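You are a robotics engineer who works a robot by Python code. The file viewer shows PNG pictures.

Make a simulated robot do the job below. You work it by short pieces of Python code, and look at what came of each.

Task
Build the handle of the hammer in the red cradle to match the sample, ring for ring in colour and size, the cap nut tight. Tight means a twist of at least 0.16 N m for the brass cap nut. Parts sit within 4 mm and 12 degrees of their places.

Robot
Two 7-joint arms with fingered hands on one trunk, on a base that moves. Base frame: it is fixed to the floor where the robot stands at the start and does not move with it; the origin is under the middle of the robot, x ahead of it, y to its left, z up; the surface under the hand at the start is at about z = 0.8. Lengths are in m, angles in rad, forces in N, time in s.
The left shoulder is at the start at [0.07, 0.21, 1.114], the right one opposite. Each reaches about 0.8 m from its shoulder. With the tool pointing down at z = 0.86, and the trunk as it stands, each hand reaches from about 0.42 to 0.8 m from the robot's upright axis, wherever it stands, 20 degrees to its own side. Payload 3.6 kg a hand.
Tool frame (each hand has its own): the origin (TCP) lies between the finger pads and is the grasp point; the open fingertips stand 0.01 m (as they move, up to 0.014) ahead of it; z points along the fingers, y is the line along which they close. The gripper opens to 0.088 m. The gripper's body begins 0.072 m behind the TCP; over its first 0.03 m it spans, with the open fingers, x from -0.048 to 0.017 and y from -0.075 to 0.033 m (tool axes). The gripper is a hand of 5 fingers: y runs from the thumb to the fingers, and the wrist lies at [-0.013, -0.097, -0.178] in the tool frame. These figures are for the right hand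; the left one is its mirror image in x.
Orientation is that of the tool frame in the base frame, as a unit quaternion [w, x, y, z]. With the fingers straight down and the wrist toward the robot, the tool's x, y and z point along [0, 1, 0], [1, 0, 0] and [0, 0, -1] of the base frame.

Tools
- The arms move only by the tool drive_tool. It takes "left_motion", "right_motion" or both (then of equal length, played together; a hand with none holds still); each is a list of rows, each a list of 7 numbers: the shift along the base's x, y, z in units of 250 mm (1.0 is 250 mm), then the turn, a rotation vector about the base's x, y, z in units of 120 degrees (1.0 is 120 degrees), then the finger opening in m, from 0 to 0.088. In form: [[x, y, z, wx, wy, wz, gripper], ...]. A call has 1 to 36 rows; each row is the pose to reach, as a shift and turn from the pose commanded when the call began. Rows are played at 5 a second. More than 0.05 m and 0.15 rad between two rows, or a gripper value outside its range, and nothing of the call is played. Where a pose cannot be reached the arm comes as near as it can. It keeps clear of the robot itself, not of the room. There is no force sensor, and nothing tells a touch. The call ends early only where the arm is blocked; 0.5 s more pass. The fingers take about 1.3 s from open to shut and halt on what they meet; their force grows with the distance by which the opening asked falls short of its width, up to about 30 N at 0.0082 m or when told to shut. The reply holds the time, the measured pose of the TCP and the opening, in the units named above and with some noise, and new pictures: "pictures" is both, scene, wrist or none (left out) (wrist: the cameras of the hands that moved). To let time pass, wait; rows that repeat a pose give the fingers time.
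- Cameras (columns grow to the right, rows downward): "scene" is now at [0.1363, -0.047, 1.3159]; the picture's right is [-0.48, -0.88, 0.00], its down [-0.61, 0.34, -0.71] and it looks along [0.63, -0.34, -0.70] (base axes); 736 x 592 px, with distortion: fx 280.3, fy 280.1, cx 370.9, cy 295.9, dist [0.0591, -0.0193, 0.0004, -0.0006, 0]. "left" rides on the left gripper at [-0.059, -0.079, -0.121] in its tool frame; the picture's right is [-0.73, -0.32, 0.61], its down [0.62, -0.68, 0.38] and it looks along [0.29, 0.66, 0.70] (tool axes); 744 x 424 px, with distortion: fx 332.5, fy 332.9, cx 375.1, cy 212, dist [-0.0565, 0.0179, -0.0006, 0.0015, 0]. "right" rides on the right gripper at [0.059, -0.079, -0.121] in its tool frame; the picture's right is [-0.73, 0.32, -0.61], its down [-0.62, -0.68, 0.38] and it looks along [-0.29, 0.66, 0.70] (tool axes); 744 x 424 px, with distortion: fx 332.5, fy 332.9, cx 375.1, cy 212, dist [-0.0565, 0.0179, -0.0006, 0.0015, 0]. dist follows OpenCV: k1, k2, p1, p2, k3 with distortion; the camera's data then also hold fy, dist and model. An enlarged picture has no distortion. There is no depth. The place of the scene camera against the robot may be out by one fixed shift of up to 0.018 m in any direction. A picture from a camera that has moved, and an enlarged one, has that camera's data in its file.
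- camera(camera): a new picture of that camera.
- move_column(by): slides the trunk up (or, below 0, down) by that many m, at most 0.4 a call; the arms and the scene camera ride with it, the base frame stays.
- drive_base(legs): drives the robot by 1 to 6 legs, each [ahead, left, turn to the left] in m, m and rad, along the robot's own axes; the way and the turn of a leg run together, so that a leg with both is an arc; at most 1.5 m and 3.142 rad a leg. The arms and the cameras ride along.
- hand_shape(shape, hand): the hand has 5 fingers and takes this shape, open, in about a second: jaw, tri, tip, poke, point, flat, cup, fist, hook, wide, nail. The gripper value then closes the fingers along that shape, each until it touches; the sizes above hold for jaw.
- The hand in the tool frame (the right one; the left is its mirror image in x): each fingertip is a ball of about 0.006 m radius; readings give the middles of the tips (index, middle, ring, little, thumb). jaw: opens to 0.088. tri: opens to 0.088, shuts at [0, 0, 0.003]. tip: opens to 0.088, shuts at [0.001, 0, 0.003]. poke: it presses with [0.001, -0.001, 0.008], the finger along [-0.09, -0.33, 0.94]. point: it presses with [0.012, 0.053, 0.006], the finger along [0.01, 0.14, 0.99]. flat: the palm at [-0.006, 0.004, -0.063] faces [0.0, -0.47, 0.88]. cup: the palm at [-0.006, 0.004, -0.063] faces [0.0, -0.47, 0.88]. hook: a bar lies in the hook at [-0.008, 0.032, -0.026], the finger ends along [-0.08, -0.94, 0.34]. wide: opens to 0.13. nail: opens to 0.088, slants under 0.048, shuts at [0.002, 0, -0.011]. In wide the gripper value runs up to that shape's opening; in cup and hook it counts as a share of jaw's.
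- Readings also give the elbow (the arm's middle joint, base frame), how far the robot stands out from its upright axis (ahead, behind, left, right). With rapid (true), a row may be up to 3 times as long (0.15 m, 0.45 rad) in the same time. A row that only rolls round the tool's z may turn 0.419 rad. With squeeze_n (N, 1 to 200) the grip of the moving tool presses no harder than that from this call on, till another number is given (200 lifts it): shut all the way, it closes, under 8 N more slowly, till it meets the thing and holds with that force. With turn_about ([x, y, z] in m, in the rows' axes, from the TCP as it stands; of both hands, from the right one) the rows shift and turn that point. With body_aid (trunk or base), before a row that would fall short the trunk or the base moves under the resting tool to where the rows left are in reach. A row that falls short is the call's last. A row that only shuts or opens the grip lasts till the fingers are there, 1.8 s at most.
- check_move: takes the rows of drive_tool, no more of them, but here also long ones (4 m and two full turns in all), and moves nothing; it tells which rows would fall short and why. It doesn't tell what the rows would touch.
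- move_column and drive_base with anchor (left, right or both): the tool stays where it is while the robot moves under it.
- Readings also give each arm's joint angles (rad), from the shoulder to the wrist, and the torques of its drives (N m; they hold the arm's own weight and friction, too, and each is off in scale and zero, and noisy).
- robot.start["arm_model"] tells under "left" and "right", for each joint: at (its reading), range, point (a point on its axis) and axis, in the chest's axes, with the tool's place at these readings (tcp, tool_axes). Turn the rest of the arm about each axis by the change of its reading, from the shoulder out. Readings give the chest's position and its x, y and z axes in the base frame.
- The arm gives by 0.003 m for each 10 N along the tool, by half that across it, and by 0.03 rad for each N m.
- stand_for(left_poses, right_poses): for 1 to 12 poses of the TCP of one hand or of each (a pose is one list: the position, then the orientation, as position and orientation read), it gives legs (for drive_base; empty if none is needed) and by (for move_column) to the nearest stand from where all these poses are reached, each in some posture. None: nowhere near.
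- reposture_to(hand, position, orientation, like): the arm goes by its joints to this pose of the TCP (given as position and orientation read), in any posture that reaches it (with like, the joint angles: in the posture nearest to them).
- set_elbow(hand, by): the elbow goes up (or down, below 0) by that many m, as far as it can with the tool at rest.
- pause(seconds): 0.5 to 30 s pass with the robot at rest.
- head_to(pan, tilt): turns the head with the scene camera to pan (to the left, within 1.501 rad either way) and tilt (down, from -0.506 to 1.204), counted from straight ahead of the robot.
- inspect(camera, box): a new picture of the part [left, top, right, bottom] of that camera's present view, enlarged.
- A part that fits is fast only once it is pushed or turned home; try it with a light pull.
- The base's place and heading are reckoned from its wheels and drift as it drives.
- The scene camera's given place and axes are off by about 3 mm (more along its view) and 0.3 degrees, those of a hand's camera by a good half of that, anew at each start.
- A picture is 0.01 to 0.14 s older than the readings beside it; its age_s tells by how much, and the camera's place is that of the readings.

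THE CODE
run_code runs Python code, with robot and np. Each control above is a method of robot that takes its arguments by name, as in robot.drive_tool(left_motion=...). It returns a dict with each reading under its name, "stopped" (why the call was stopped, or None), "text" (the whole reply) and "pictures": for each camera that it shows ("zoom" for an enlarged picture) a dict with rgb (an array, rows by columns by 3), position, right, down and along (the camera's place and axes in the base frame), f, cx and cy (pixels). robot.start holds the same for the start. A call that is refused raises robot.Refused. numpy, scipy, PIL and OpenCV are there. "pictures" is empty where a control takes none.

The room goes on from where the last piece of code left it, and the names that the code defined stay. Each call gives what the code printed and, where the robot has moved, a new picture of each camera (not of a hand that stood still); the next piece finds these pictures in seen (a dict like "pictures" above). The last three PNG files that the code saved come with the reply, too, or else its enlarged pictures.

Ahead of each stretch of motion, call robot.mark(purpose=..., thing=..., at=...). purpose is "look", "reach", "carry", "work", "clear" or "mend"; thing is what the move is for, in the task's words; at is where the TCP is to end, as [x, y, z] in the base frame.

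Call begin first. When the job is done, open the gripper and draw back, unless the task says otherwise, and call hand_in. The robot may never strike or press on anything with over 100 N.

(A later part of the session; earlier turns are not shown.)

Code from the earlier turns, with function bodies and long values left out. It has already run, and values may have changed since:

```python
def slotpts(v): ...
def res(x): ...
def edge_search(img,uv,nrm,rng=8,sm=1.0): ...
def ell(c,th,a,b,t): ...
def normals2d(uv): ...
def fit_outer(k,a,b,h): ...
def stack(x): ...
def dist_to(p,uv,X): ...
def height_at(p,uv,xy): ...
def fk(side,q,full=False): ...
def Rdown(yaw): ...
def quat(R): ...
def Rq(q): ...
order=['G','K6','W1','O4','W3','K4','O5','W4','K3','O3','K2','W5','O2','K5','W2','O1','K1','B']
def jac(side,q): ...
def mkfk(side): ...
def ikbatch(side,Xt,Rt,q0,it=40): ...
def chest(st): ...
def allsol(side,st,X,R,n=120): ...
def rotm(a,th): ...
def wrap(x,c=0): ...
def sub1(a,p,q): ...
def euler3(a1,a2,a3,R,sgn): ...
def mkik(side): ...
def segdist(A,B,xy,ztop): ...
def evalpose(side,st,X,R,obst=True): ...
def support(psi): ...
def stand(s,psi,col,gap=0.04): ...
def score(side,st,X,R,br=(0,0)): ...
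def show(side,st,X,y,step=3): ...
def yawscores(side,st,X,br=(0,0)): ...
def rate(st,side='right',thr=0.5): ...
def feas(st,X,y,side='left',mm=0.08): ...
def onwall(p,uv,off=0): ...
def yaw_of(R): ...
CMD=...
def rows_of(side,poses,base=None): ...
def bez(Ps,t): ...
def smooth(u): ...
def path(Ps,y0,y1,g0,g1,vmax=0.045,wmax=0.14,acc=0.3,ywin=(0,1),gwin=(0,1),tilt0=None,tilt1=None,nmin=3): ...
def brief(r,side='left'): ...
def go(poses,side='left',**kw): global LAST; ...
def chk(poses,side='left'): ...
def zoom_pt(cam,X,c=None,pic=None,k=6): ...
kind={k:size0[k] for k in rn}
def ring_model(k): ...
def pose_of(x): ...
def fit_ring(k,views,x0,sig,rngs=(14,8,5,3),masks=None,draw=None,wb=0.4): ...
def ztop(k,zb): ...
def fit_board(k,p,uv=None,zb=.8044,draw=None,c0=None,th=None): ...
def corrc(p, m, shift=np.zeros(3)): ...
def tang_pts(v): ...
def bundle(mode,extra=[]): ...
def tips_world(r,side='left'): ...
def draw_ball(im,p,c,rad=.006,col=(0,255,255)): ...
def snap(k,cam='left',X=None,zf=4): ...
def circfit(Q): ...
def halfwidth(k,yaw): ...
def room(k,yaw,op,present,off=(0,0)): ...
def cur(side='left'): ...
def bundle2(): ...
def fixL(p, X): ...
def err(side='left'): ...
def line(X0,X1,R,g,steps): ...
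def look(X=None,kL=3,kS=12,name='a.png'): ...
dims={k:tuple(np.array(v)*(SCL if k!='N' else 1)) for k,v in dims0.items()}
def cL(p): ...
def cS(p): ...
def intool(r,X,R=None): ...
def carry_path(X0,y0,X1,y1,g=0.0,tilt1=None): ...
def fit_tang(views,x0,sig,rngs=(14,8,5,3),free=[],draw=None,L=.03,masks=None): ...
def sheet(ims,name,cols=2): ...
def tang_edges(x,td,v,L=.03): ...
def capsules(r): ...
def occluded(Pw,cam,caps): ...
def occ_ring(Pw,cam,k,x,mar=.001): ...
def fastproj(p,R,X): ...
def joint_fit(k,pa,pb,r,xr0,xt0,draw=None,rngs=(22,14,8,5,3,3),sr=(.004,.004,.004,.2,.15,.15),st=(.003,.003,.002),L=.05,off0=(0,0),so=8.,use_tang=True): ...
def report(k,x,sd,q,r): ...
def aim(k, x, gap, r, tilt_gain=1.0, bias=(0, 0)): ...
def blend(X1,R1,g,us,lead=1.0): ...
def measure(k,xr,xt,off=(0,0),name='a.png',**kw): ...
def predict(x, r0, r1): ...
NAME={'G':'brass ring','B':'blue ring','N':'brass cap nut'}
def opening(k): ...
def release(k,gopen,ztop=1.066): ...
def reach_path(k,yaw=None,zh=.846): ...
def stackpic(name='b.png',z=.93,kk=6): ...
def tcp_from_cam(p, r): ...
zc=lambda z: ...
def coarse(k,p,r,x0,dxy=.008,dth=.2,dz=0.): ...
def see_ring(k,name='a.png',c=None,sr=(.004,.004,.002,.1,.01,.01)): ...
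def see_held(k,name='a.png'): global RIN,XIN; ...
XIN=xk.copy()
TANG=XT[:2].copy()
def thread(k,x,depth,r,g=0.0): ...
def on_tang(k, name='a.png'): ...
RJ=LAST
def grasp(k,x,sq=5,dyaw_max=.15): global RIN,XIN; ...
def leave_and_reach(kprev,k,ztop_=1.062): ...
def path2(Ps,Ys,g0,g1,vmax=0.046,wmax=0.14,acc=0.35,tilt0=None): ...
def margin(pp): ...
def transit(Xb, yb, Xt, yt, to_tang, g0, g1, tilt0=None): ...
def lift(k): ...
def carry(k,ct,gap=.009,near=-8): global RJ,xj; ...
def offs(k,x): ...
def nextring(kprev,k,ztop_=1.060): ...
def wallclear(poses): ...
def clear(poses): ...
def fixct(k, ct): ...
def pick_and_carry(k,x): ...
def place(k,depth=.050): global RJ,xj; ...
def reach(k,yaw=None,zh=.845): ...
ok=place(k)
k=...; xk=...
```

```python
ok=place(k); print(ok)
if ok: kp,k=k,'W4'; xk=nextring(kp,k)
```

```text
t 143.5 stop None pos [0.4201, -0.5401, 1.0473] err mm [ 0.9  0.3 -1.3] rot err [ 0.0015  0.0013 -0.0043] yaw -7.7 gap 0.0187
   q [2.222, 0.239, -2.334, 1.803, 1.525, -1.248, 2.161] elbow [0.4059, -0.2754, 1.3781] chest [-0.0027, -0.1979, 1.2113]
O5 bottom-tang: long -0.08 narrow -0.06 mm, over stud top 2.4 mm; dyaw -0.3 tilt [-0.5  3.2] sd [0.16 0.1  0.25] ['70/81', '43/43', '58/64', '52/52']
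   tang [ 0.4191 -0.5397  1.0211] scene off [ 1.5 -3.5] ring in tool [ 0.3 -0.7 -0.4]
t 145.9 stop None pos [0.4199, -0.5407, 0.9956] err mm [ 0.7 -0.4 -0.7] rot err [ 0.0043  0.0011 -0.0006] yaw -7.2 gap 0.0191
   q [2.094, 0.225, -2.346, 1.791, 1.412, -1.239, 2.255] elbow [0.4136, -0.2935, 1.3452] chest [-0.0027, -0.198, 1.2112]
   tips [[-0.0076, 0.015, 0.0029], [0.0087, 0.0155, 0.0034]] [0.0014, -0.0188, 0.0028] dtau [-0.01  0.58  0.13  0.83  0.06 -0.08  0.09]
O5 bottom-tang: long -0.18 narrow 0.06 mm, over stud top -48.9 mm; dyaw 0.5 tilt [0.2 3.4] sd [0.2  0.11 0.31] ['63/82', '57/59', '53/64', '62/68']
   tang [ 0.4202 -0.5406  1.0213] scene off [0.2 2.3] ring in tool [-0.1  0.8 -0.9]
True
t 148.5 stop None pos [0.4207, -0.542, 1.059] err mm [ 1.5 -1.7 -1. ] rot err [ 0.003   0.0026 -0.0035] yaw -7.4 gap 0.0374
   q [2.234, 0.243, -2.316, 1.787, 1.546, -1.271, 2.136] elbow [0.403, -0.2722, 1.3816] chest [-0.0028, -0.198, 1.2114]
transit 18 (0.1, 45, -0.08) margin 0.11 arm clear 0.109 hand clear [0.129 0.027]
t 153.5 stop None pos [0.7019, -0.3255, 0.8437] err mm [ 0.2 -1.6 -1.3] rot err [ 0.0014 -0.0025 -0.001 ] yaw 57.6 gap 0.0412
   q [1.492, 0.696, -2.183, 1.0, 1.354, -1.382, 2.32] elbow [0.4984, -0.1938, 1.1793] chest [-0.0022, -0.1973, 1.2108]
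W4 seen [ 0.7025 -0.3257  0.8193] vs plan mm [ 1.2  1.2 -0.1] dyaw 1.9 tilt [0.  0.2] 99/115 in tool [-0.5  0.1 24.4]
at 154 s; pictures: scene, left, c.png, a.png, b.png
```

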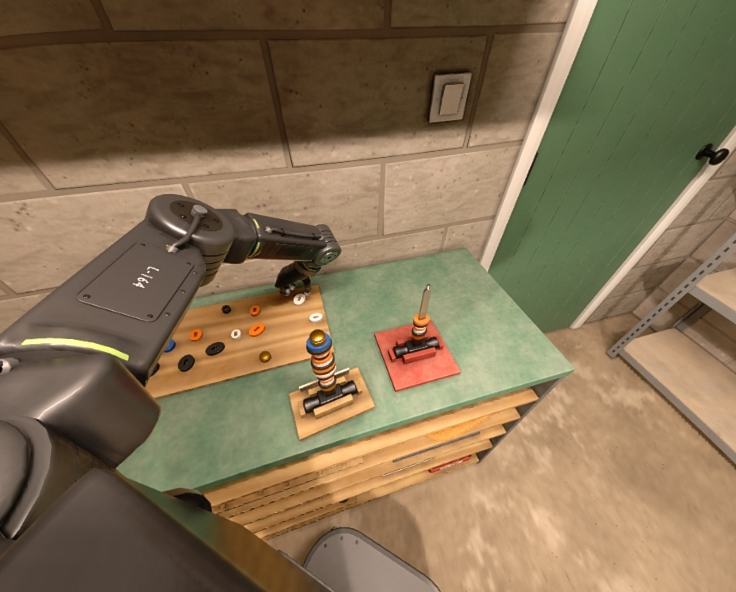

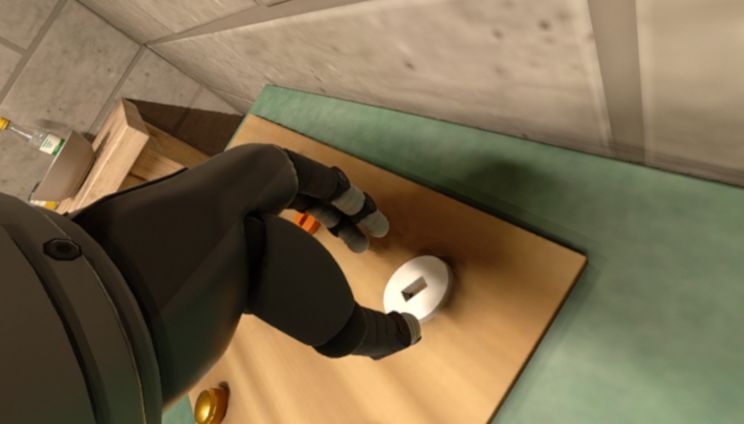

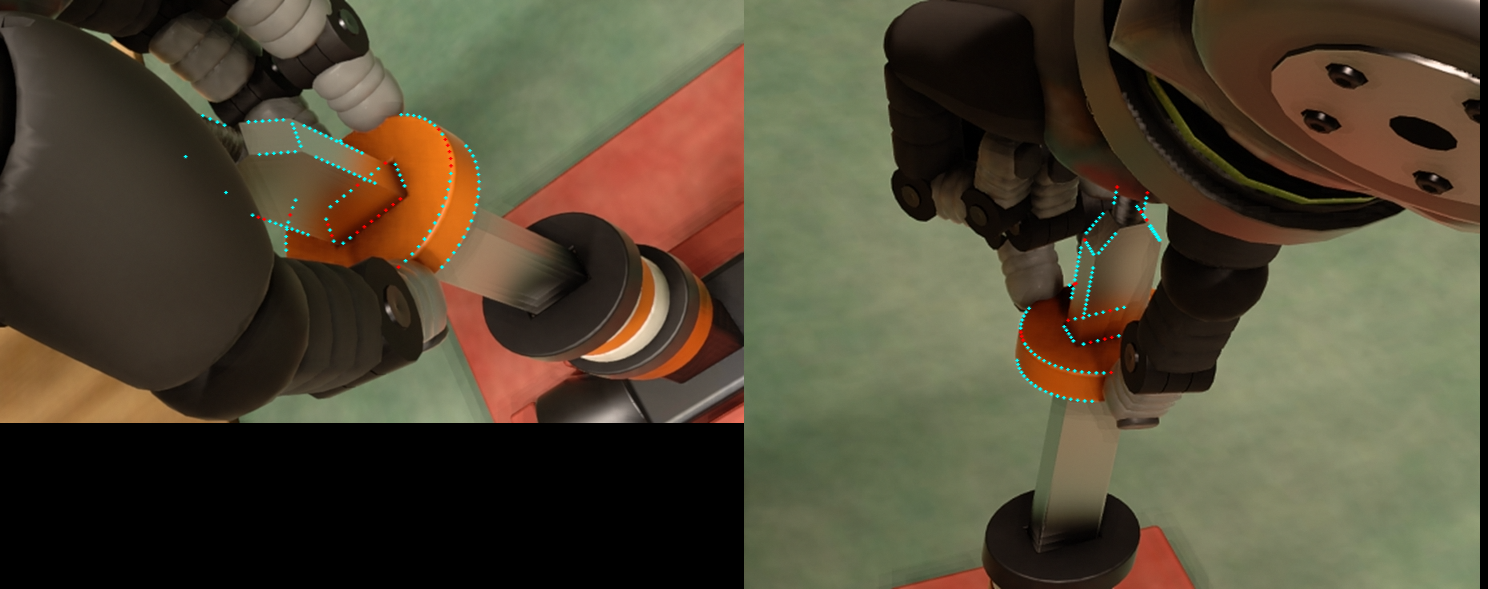

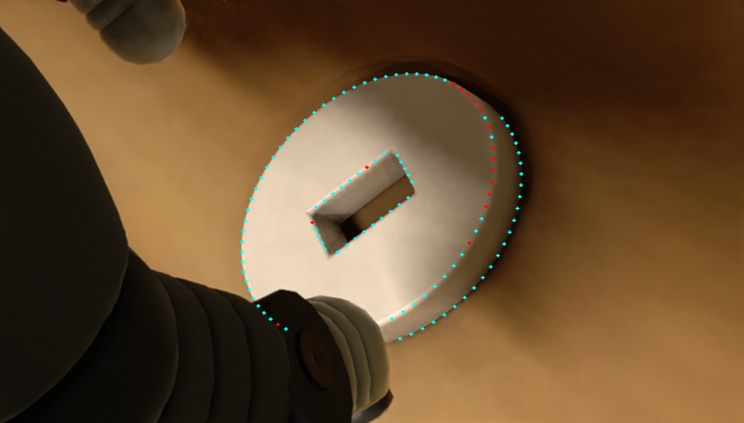

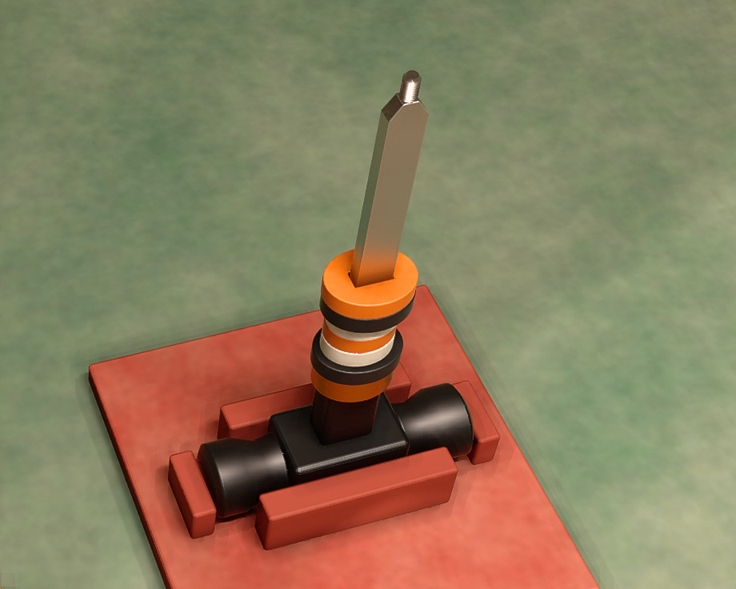

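```python
YAWC=np.radians(0.8)
xj=pick_and_carry(k,xk)
```

```text
t 155.5 stop None pos [0.7026, -0.3259, 0.8178] err mm [ 0.7 -1.6 -0.4] rot err [ 0.      0.     -0.0017] yaw 59.5 gap 0.0227
   q [1.41, 0.644, -2.159, 0.88, 1.374, -1.354, 2.307] elbow [0.4901, -0.2039, 1.1516] chest [-0.0023, -0.1993, 1.2122]
   tips [[-0.0075, 0.0167, 0.0039], [0.0072, 0.0184, 0.0044]] [0.0012, -0.0235, 0.0024] tau [15.75, 1.28, 3.44, -0.71, 0.31, -0.17, -0.38]
W4 held [ 0.7002 -0.3262  0.8184] moved mm [-2.3 -0.6 -0.7] dyaw -0.1 tilt [0.8 1. ] 72/90 in tool [ 1.9 -1.5 -0.6]
t 156.7 stop None pos [0.7029, -0.324, 0.8341] err mm [ 1.   0.3 -2.1] rot err [ 0.      0.     -0.0017] yaw 59.5 gap 0.0253
   q [1.452, 0.674, -2.154, 0.939, 1.361, -1.389, 2.316] elbow [0.4948, -0.1963, 1.1676] chest [-0.0025, -0.197, 1.2103]
   tips [[-0.0071, 0.0175, 0.0034], [0.0085, 0.0175, 0.0028]] [0.0015, -0.0218, 0.0028]
W4 held [ 0.7022 -0.3245  0.8352] moved mm [ 1.8 -0.2  0.5] dyaw -0.0 tilt [0.4 1.8] 70/87 in tool [ 0.3 -0.7 -1.1]
   ct [ 0.5 -0.4 -0.4] tilt 1.8
transit 15 (0.15, 15, -0.08) margin 0.09 arm clear 0.108 hand clear [0.142 0.044]
t 161.1 stop None pos [0.4196, -0.5426, 1.0524] err mm [-0.5 -2.9 -2.5] rot err [-0.0002 -0.0028 -0.0024] yaw -6.8 gap 0.0253
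   q [2.22, 0.239, -2.316, 1.794, 1.531, -1.274, 2.162] elbow [0.4038, -0.2788, 1.3815] chest [-0.0041, -0.1984, 1.2103]
   tips [[-0.0071, 0.0175, 0.0034], [0.0085, 0.0175, 0.0028]] [0.0015, -0.0218, 0.0028]
W4 bottom-tang: long -2.06 narrow -1.10 mm, over stud top 7.8 mm; dyaw 0.0 tilt [0.8 1.4] sd [0.15 0.11 0.21] ['69/86', '37/37', '62/72', '67/69']
   tang [ 0.4193 -0.5398  1.0213] scene off [ 0.9 -2.4] ring in tool [ 0.6 -1.5 -0.8]
at 161 s; pictures: scene, left, c.png, a.png
```

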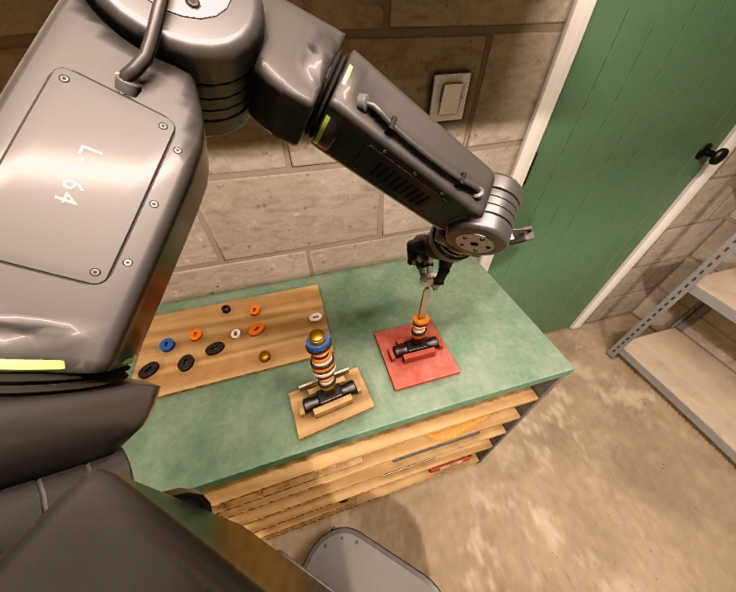

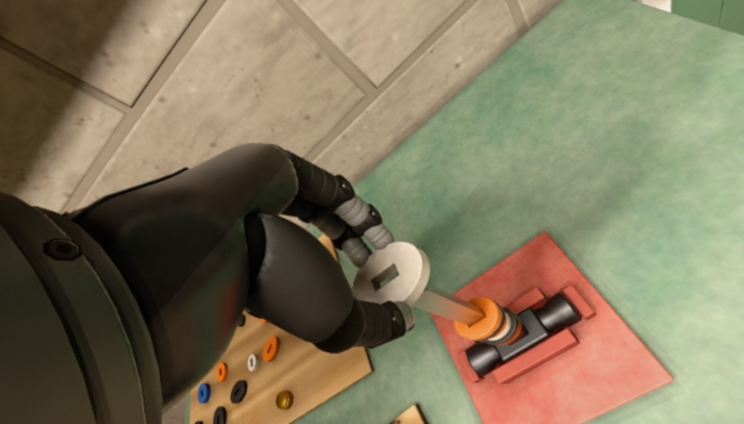

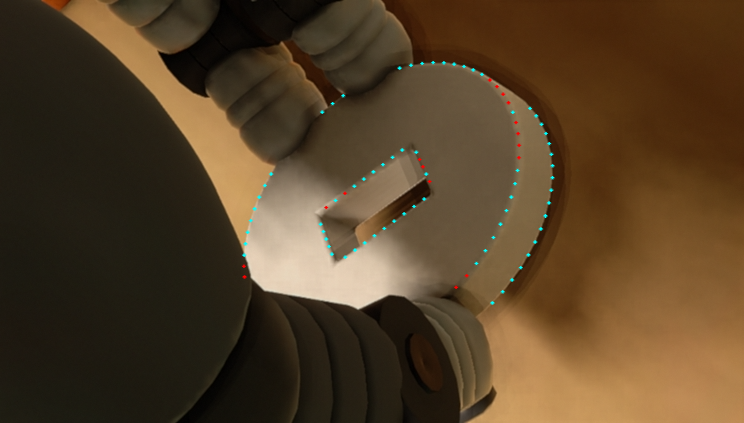

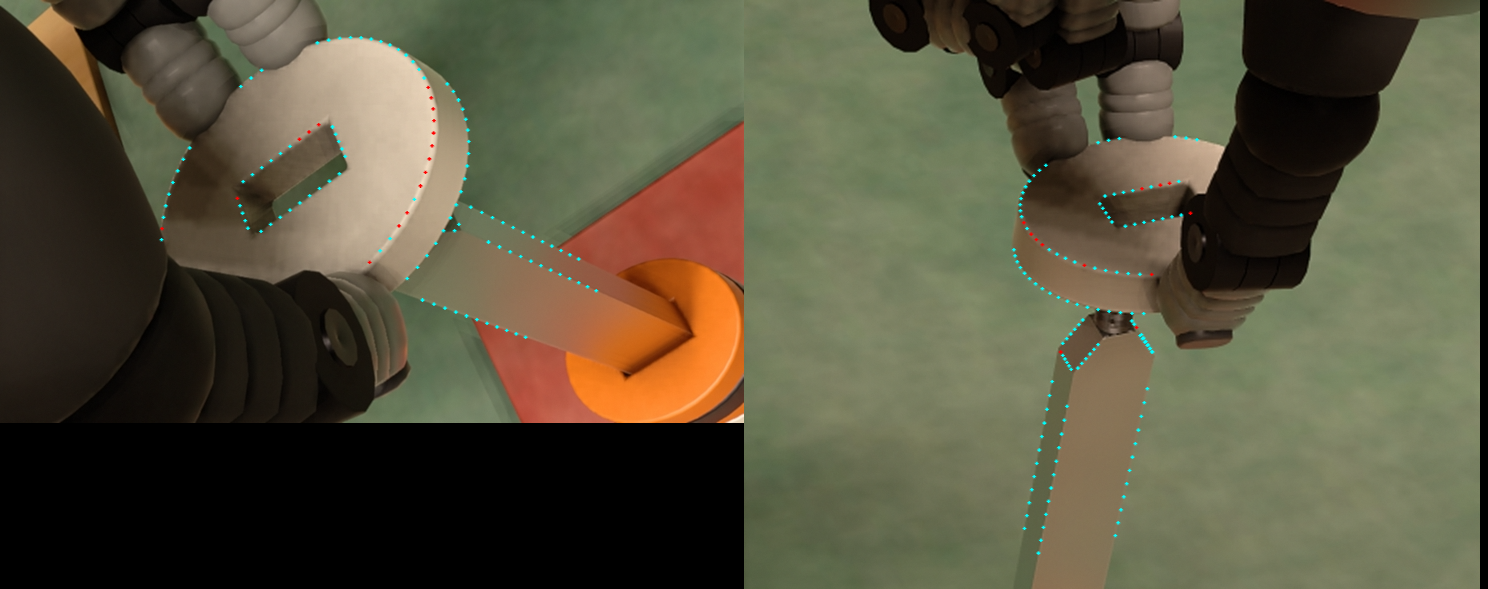

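```python
def place(k,depth=.050):
    global xj,RJ
    for i in range(3):
        lo,na,gp,dy,tl=offs(k,xj)
        if abs(na)<.0014 and abs(lo)<.0025 and abs(dy)<3.2 and tl<6.5: break
        if i==2: print('not aligned'); return False
        X1,R1=aim(k,xj,.0025,RJ,0 if tl<5 else (tl-3)/tl); r=go(blend(X1,R1,0,[.45,.85,1],1.3))
        xj=measure(k,predict(xj,RJ,r),xj[6:9],xj[9:],name='b.png',st=(.0015,.0015,.0007)); RJ=r
    pp=thread(k,xj,depth,RJ); r=go(pp); print('   tips',r['left_fingertips'][:2],r['left_fingertips'][4],'dtau',np.array(r['left_joint torques'])-RJ['left_joint torques'])
    xo=on_tang(k,'c.png'); lo,na,gp,dy,tl=offs(k,xo)
    return abs(na)<.002 and abs(lo)<.002 and abs(gp+depth)<.005 and tl<14 and abs(r['left_finger_gap']-RJ['left_finger_gap'])<.004
ok=place(k); print(ok)
if ok: kp,k=k,'K3'; xk=nextring(kp,k)
```

```text
t 163.7 stop None pos [0.4209, -0.5392, 0.9963] err mm [-0.6 -1.4 -0.8] rot err [-0.0002 -0.0028 -0.0022] yaw -6.8 gap 0.0234
   q [2.119, 0.211, -2.375, 1.803, 1.426, -1.215, 2.274] elbow [0.4079, -0.2932, 1.3525] chest [-0.0038, -0.1995, 1.2099]
   tips [[-0.0065, 0.0168, 0.0037], [0.0085, 0.0175, 0.0028]] [0.0015, -0.0218, 0.0028] dtau [-1.02 -0.59 -0.77  0.67  0.4  -0.35 -0.11]
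W4 bottom-tang: long 0.66 narrow 0.31 mm, over stud top -48.7 mm; dyaw 2.6 tilt [1.3 0.2] sd [0.21 0.11 0.34] ['66/79', '54/66', '47/57', '62/69']
   tang [ 0.4205 -0.5406  1.0213] scene off [-1.4  3.7] ring in tool [-1.   0.2 -0.5]
True
t 166.3 stop None pos [0.4209, -0.5388, 1.0574] err mm [-0.6 -1.  -2.6] rot err [-0.0017 -0.0042 -0.0022] yaw -6.8 gap 0.0429
   q [2.232, 0.251, -2.316, 1.805, 1.532, -1.276, 2.157] elbow [0.4067, -0.2715, 1.3819] chest [-0.0047, -0.1984, 1.2131]
transit 16 (0.05, 30, -0.08) margin 0.17 arm clear 0.119 hand clear [0.088 0.027]
t 170.6 stop None pos [0.6243, -0.1022, 0.8447] err mm [-0.2 -1.5 -0.3] rot err [ 0.      0.     -0.0064] yaw 9.7 gap 0.0429
   q [1.595, 1.745, -2.258, 1.986, 0.478, -0.998, 1.829] elbow [0.4179, 0.1053, 1.1941] chest [-0.0017, -0.1955, 1.213]
K3 seen [ 0.6258 -0.101   0.8195] vs plan mm [1.8 2.8 0.1] dyaw 1.0 tilt [0.1 0.1] 104/114 in tool [ 1.   1.7 25.2]
at 171 s; pictures: scene, left, c.png, a.png, b.png
```

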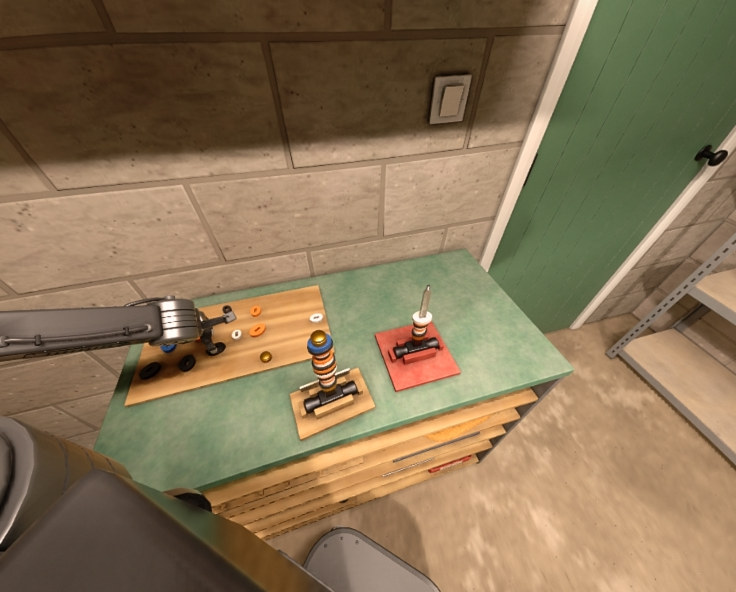

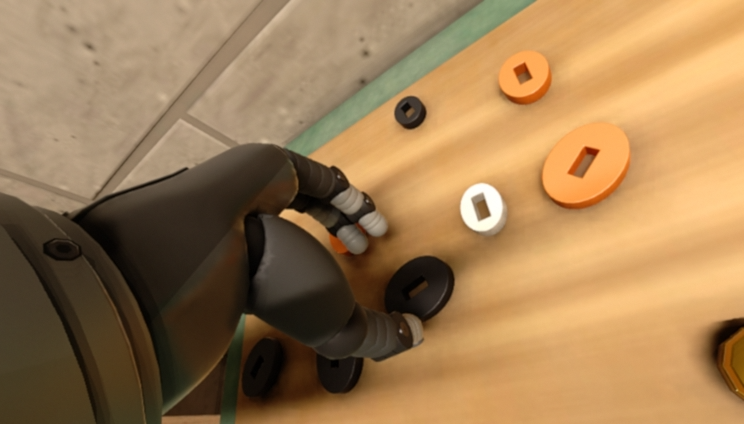

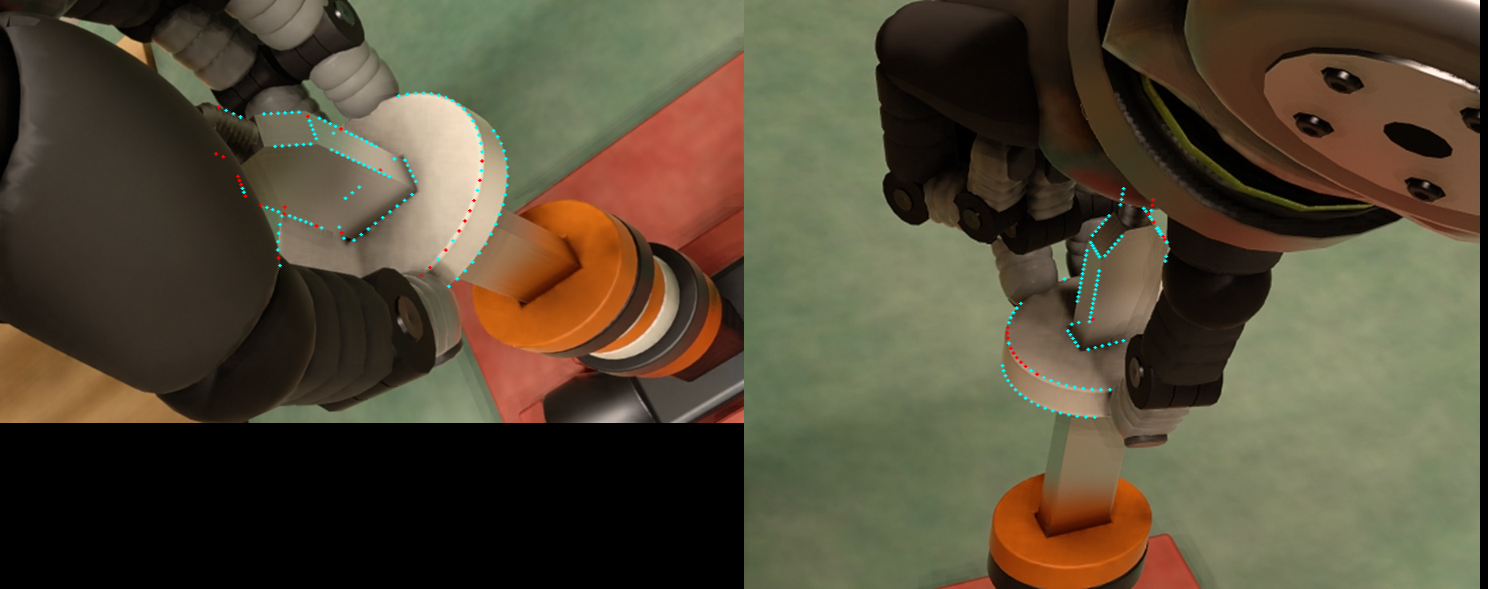

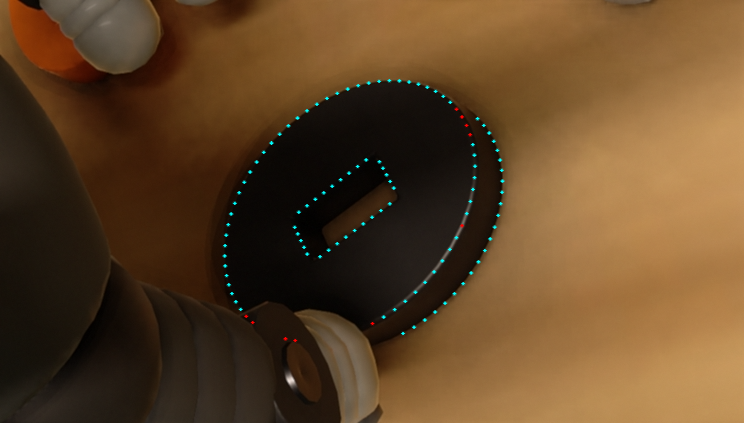

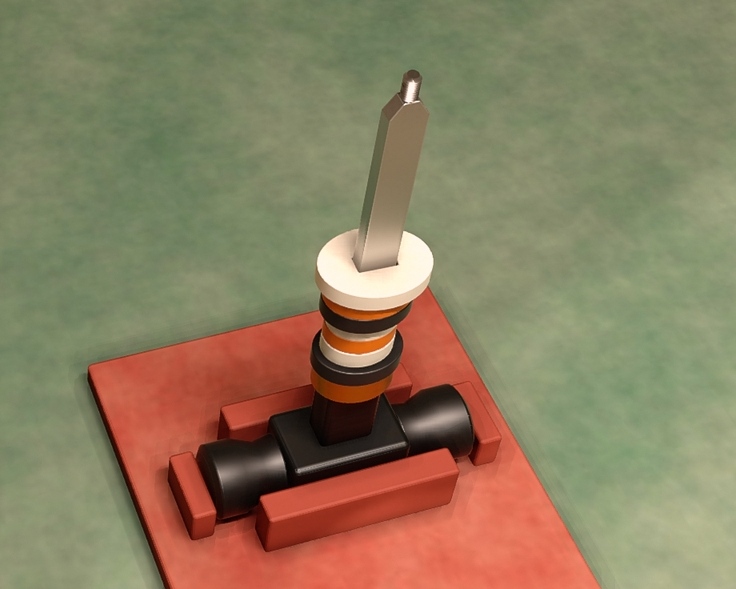

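```python
xj=pick_and_carry(k,xk)
```

```text
t 172.7 stop None pos [0.6253, -0.1035, 0.8188] err mm [-0.  -3.5  1.7] rot err [-0.0013 -0.0015 -0.0006] yaw 11.4 gap 0.032
   q [1.557, 1.658, -2.327, 1.92, 0.428, -0.955, 1.981] elbow [0.4349, 0.087, 1.195] chest [-0.005, -0.1967, 1.2132]
   tips [[-0.0069, 0.0197, 0.0035], [0.0085, 0.019, 0.0032]] [0.0003, -0.0282, 0.0028] tau [3.85, -0.16, 3.23, 1.61, 0.76, 0.14, -0.46]
K3 held [ 0.6256 -0.1014  0.8175] moved mm [-0.3 -0.5 -1.8] dyaw -2.7 tilt [-1.5 -1.6] 82/111 in tool [2.  0.7 1.3]
t 173.7 stop None pos [0.6252, -0.1021, 0.8345] err mm [-0.1 -2.1 -0.6] rot err [ 0.0003 -0.0028 -0.0034] yaw 11.2 gap 0.0233
   q [1.567, 1.709, -2.276, 1.962, 0.459, -0.991, 1.906] elbow [0.4212, 0.0979, 1.195] chest [-0.0024, -0.1956, 1.2134]
   tips [[-0.0076, 0.0128, 0.0038], [0.0064, 0.0129, 0.0025]] [0.0004, -0.0259, 0.0021]
K3 held [ 0.6202 -0.1024  0.8335] moved mm [-5.4 -2.5  0.3] dyaw 5.4 tilt [-1.5  1.4] 68/83 in tool [ 0.7 -5.   1. ]
   ct [ 0.2 -4.7  1.1] tilt 2.0
transit 17 (0.1, 30, -0.08) margin 0.20 arm clear 0.126 hand clear [0.101 0.047]
t 178.5 stop None pos [0.4252, -0.5396, 1.055] err mm [ 0.1  0.  -0.4] rot err [-0.0043 -0.0011 -0.0035] yaw -9.1 gap 0.0227
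   q [2.199, 0.286, -2.293, 1.813, 1.477, -1.278, 2.135] elbow [0.4184, -0.2697, 1.3734] chest [-0.0033, -0.1981, 1.213]
   tips [[-0.0066, 0.0134, 0.0041], [0.0064, 0.0129, 0.0025]] [0.0004, -0.0259, 0.0021]
K3 bottom-tang: long -0.02 narrow -0.61 mm, over stud top 8.8 mm; dyaw -0.1 tilt [0.6 2.2] sd [0.16 0.1  0.23] ['76/87', '41/42', '54/65', '67/71']
   tang [ 0.4206 -0.5403  1.0216] scene off [0.1 5.9] ring in tool [-1.5 -4.7  0.4]
at 179 s; pictures: scene, left, c.png, a.png
```

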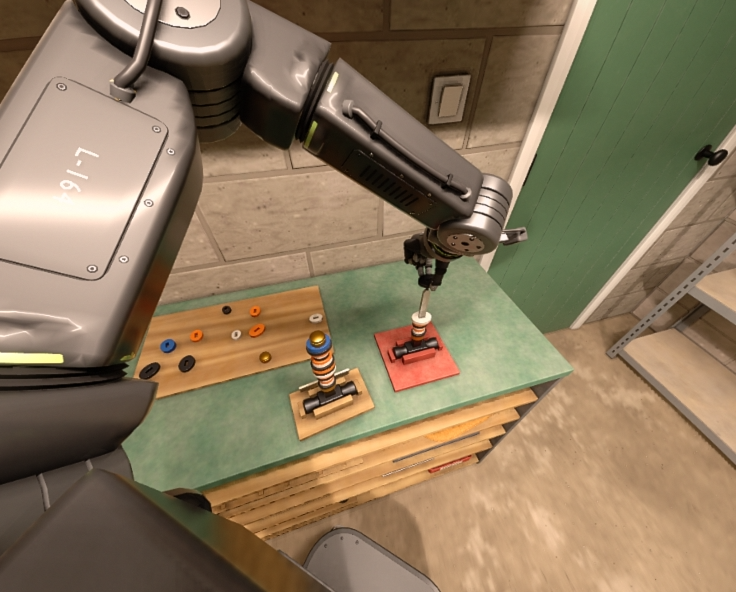

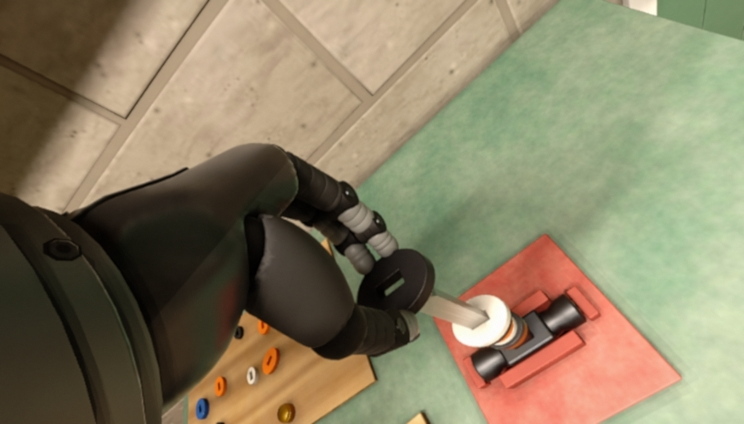

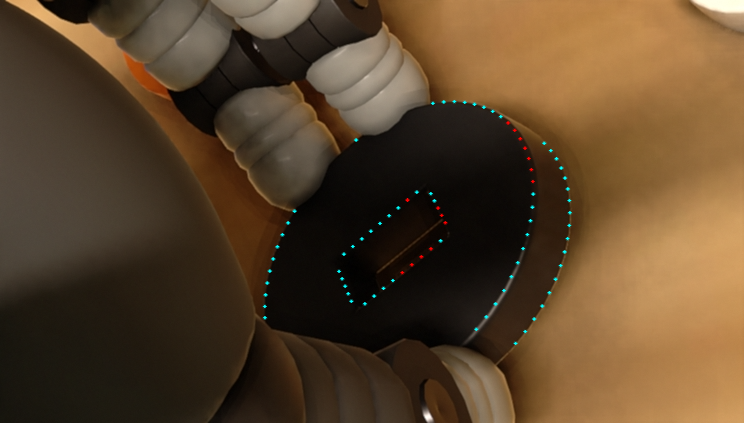

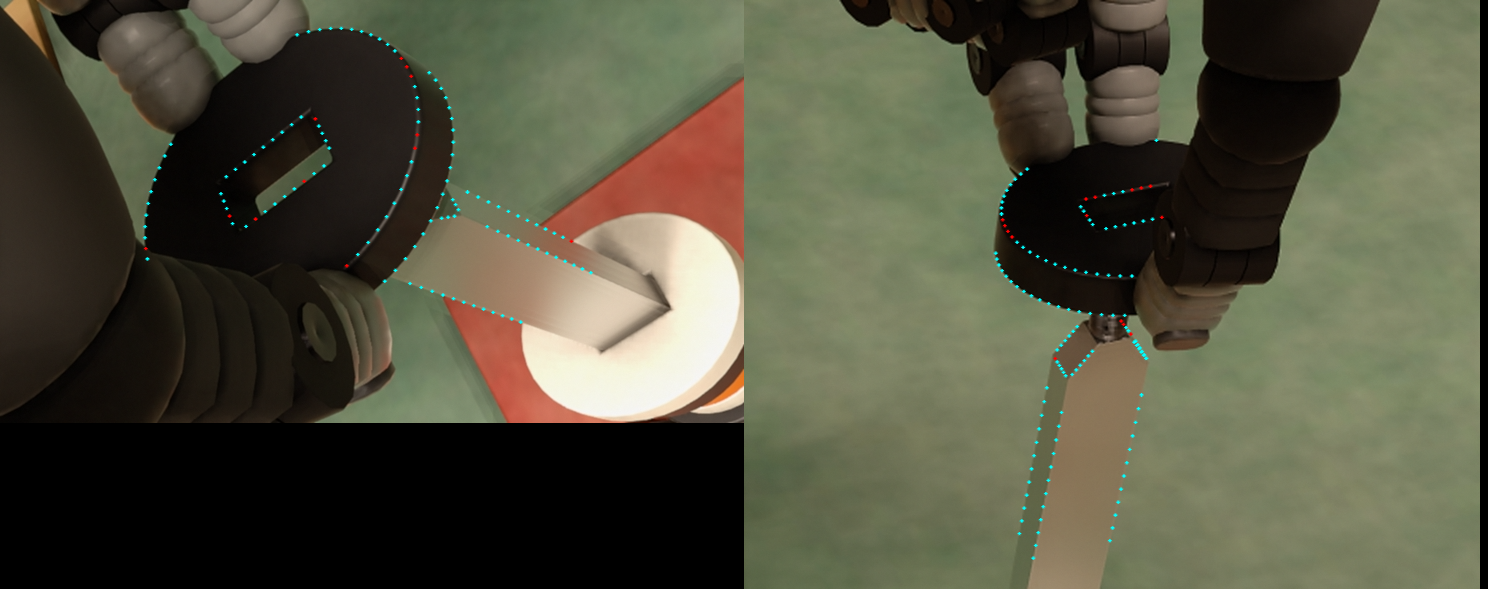

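```python
BOARD_T=.0072
def lift(k):
    X0,R0=CMD['left']; robot.mark(purpose='carry',thing=NAME[k],at=[*map(float,TANG),1.0])
    r=go([(X0+[0,0,z],R0,0) for z in(.0012,.003,.008,.018)]); print('   tips',r['left_fingertips'][:2],r['left_fingertips'][4])
    see_held(k,'c.png'); pic=robot.camera(camera='left')['pictures']['left']
    ct=Rq(r['left_orientation']).T@(XIN[:3]-tcp_from_cam(pic,r)); tl=np.degrees(np.linalg.norm(XIN[4:6])); print('   ct',(ct*1e3).round(1),'tilt %.1f'%tl)
    return ct,(ct[2]+dims[kind[k]][2]<.0105 and tl<7 and r['left_finger_gap']>2*dims[kind[k]][1]-.0125)
def depth_for(k):
    i=order.index(k); top=.881+sum(dims[kind[o]][2] for o in order[:i]); return min(.050,1.0377-top-.0035)
print({k_:round(depth_for(k_),4) for k_ in order[8:]})
ok=place(k,depth_for(k)); print(ok)
if ok: kp,k=k,'O3'; xk=nextring(kp,k)
```

```text
{'K3': 0.05, 'O3': 0.05, 'K2': 0.05, 'W5': 0.05, 'O2': 0.05, 'K5': np.float64(0.0469), 'W2': np.float64(0.039), 'O1': np.float64(0.0312), 'K1': np.float64(0.0233), 'B': np.float64(0.0154)}
t 180.9 stop None pos [0.4264, -0.5398, 0.996] err mm [ 0.7 -0.1 -0.6] rot err [-0.0043 -0.0011 -0.0058] yaw -9.1 gap 0.0228
   q [2.091, 0.244, -2.356, 1.799, 1.375, -1.215, 2.239] elbow [0.4173, -0.2888, 1.3456] chest [-0.0025, -0.199, 1.2139]
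   tips [[-0.0066, 0.0134, 0.0041], [0.0068, 0.012, 0.0027]] [0.0004, -0.0259, 0.0021] dtau [-0.59 -0.71 -0.16  0.04 -0.11 -0.06  0.07]
K3 bottom-tang: long -0.31 narrow 0.07 mm, over stud top -50.0 mm; dyaw -0.4 tilt [1.6 3.4] sd [0.21 0.12 0.34] ['68/84', '56/64', '60/66', '56/66']
   tang [ 0.4206 -0.5392  1.0221] scene off [4.7 2. ] ring in tool [-0.8 -5.3 -0.3]
True
t 183.4 stop None pos [0.4257, -0.5418, 1.0576] err mm [ 0.  -2.1 -2.4] rot err [-0.0072 -0.0009 -0.0058] yaw -9.1 gap 0.044
   q [2.211, 0.283, -2.295, 1.803, 1.492, -1.276, 2.119] elbow [0.4119, -0.265, 1.3785] chest [-0.0025, -0.199, 1.2134]
transit 15 (0.15, 15, -0.08) margin 0.09 arm clear 0.106 hand clear [0.114 0.03 ]
t 187.5 stop None pos [0.6429, -0.1991, 0.8437] err mm [ 1.5 -0.1 -1.3] rot err [ 0.0018 -0.001  -0.0034] yaw 32.1 gap 0.044
   q [1.637, 1.276, -2.295, 1.799, 0.812, -1.288, 2.286] elbow [0.4906, -0.0162, 1.2018] chest [-0.0013, -0.1962, 1.2144]
O3 seen [ 0.6431 -0.2     0.819 ] vs plan mm [ 2.3  2.  -0.4] dyaw 0.7 tilt [0.1 0.1] 103/114 in tool [-0.9 -0.3 24.7]
at 187 s; pictures: scene, left, c.png, a.png, b.png
```

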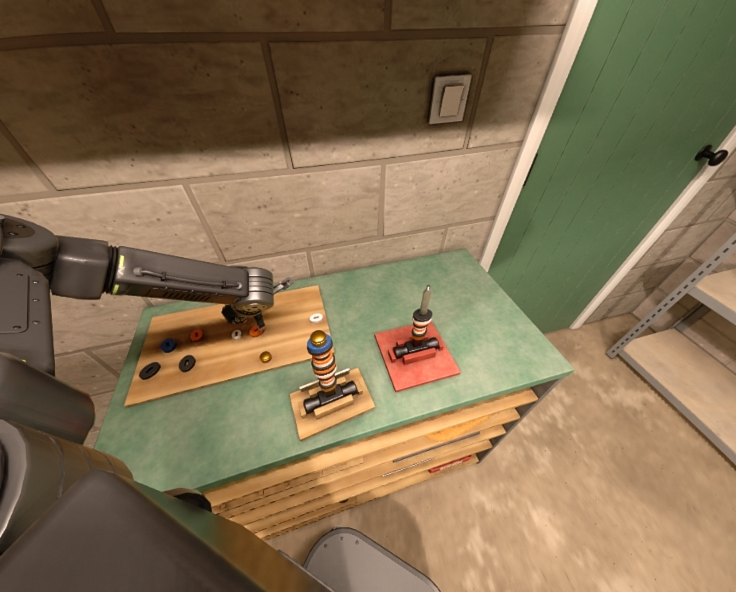

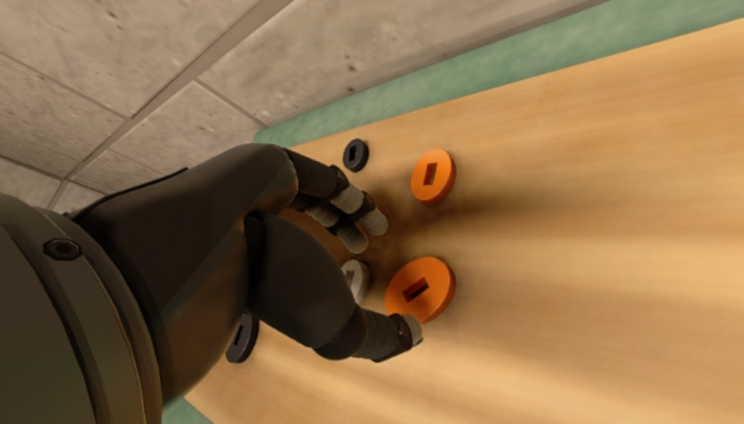

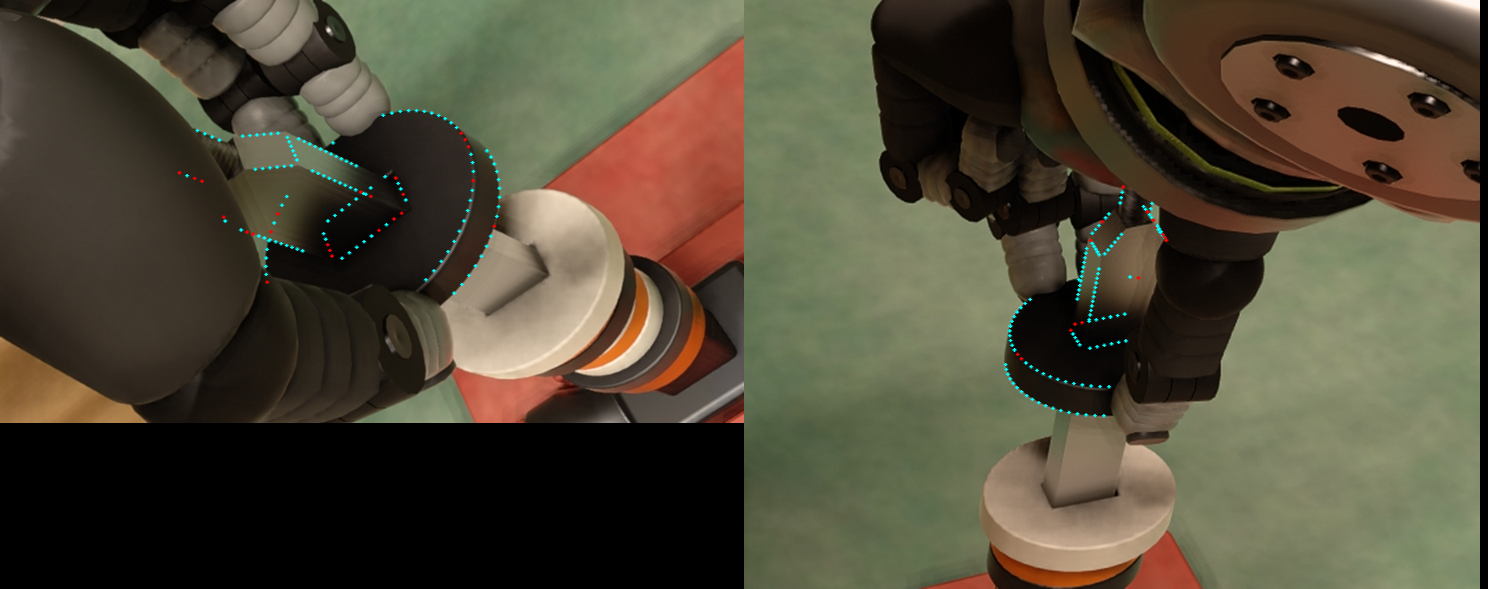

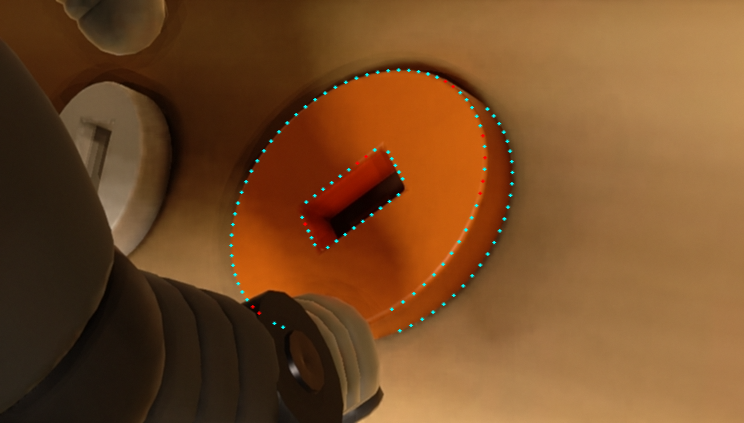

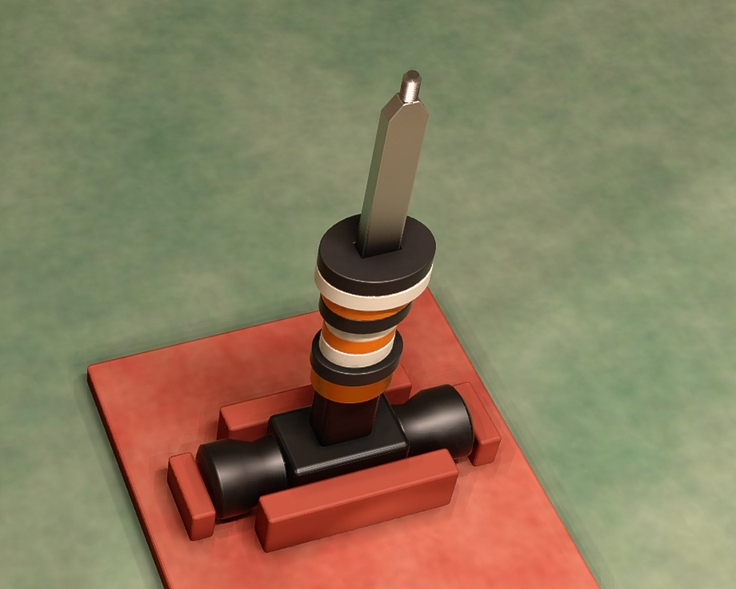

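```python
xj=pick_and_carry(k,xk)
```

```text
t 189.5 stop None pos [0.6398, -0.202, 0.8179] err mm [-1.2 -1.9 -0.6] rot err [ 0.001   0.0018 -0.0031] yaw 33.0 gap 0.0292
   q [1.517, 1.229, -2.238, 1.737, 0.799, -1.25, 2.334] elbow [0.4977, -0.0265, 1.1907] chest [-0.0031, -0.1967, 1.2135]
   tips [[-0.0083, 0.0189, 0.0029], [0.0068, 0.0184, 0.0031]] [0.0014, -0.0244, 0.0024] tau [10.39, 1.25, 4.84, 0.37, 0.14, -0.36, -0.4]
O3 held [ 0.6402 -0.202   0.818 ] moved mm [-3.  -2.1 -0.9] dyaw 3.0 tilt [1.3 0.2] 79/97 in tool [-0.2  0.3 -0.1]
t 190.8 stop None pos [0.6405, -0.2002, 0.8341] err mm [-0.5 -0.1 -2.4] rot err [ 0.0027  0.0008 -0.0013] yaw 33.1 gap 0.0246
   q [1.55, 1.262, -2.22, 1.773, 0.805, -1.292, 2.302] elbow [0.4953, -0.0171, 1.1923] chest [-0.0017, -0.1952, 1.2134]
   tips [[-0.0066, 0.0173, 0.0047], [0.0079, 0.0162, 0.0033]] [-0.0004, -0.0232, 0.003]
O3 held [ 0.6404 -0.2018  0.8335] moved mm [-0.4 -1.5 -0.7] dyaw 0.7 tilt [1.2 1.1] 73/86 in tool [-1.3 -0.9  0.6]
   ct [-0.1 -1.1  0.8] tilt 1.6
transit 15 (0.1, 15, -0.08) margin 0.08 arm clear 0.101 hand clear [0.111 0.045]
t 195.2 stop None pos [0.4208, -0.5427, 1.0525] err mm [-0.7 -3.7 -2.8] rot err [ 0.0023 -0.0059  0.0028] yaw -10.2 gap 0.0227
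   q [2.203, 0.274, -2.297, 1.813, 1.477, -1.267, 2.126] elbow [0.4141, -0.2671, 1.3786] chest [-0.0032, -0.1978, 1.2135]
   tips [[-0.0062, 0.0158, 0.0037], [0.0079, 0.0162, 0.0033]] [0.0016, -0.0234, 0.0026]
O3 bottom-tang: long -1.37 narrow -0.16 mm, over stud top 7.9 mm; dyaw -0.6 tilt [1.7 0.1] sd [0.16 0.1  0.23] ['80/85', '37/38', '58/73', '67/70']
   tang [ 0.4205 -0.5386  1.0215] scene off [10.   0.8] ring in tool [ 2.4 -1.  -1.1]
at 195 s; pictures: scene, left, c.png, a.png
```

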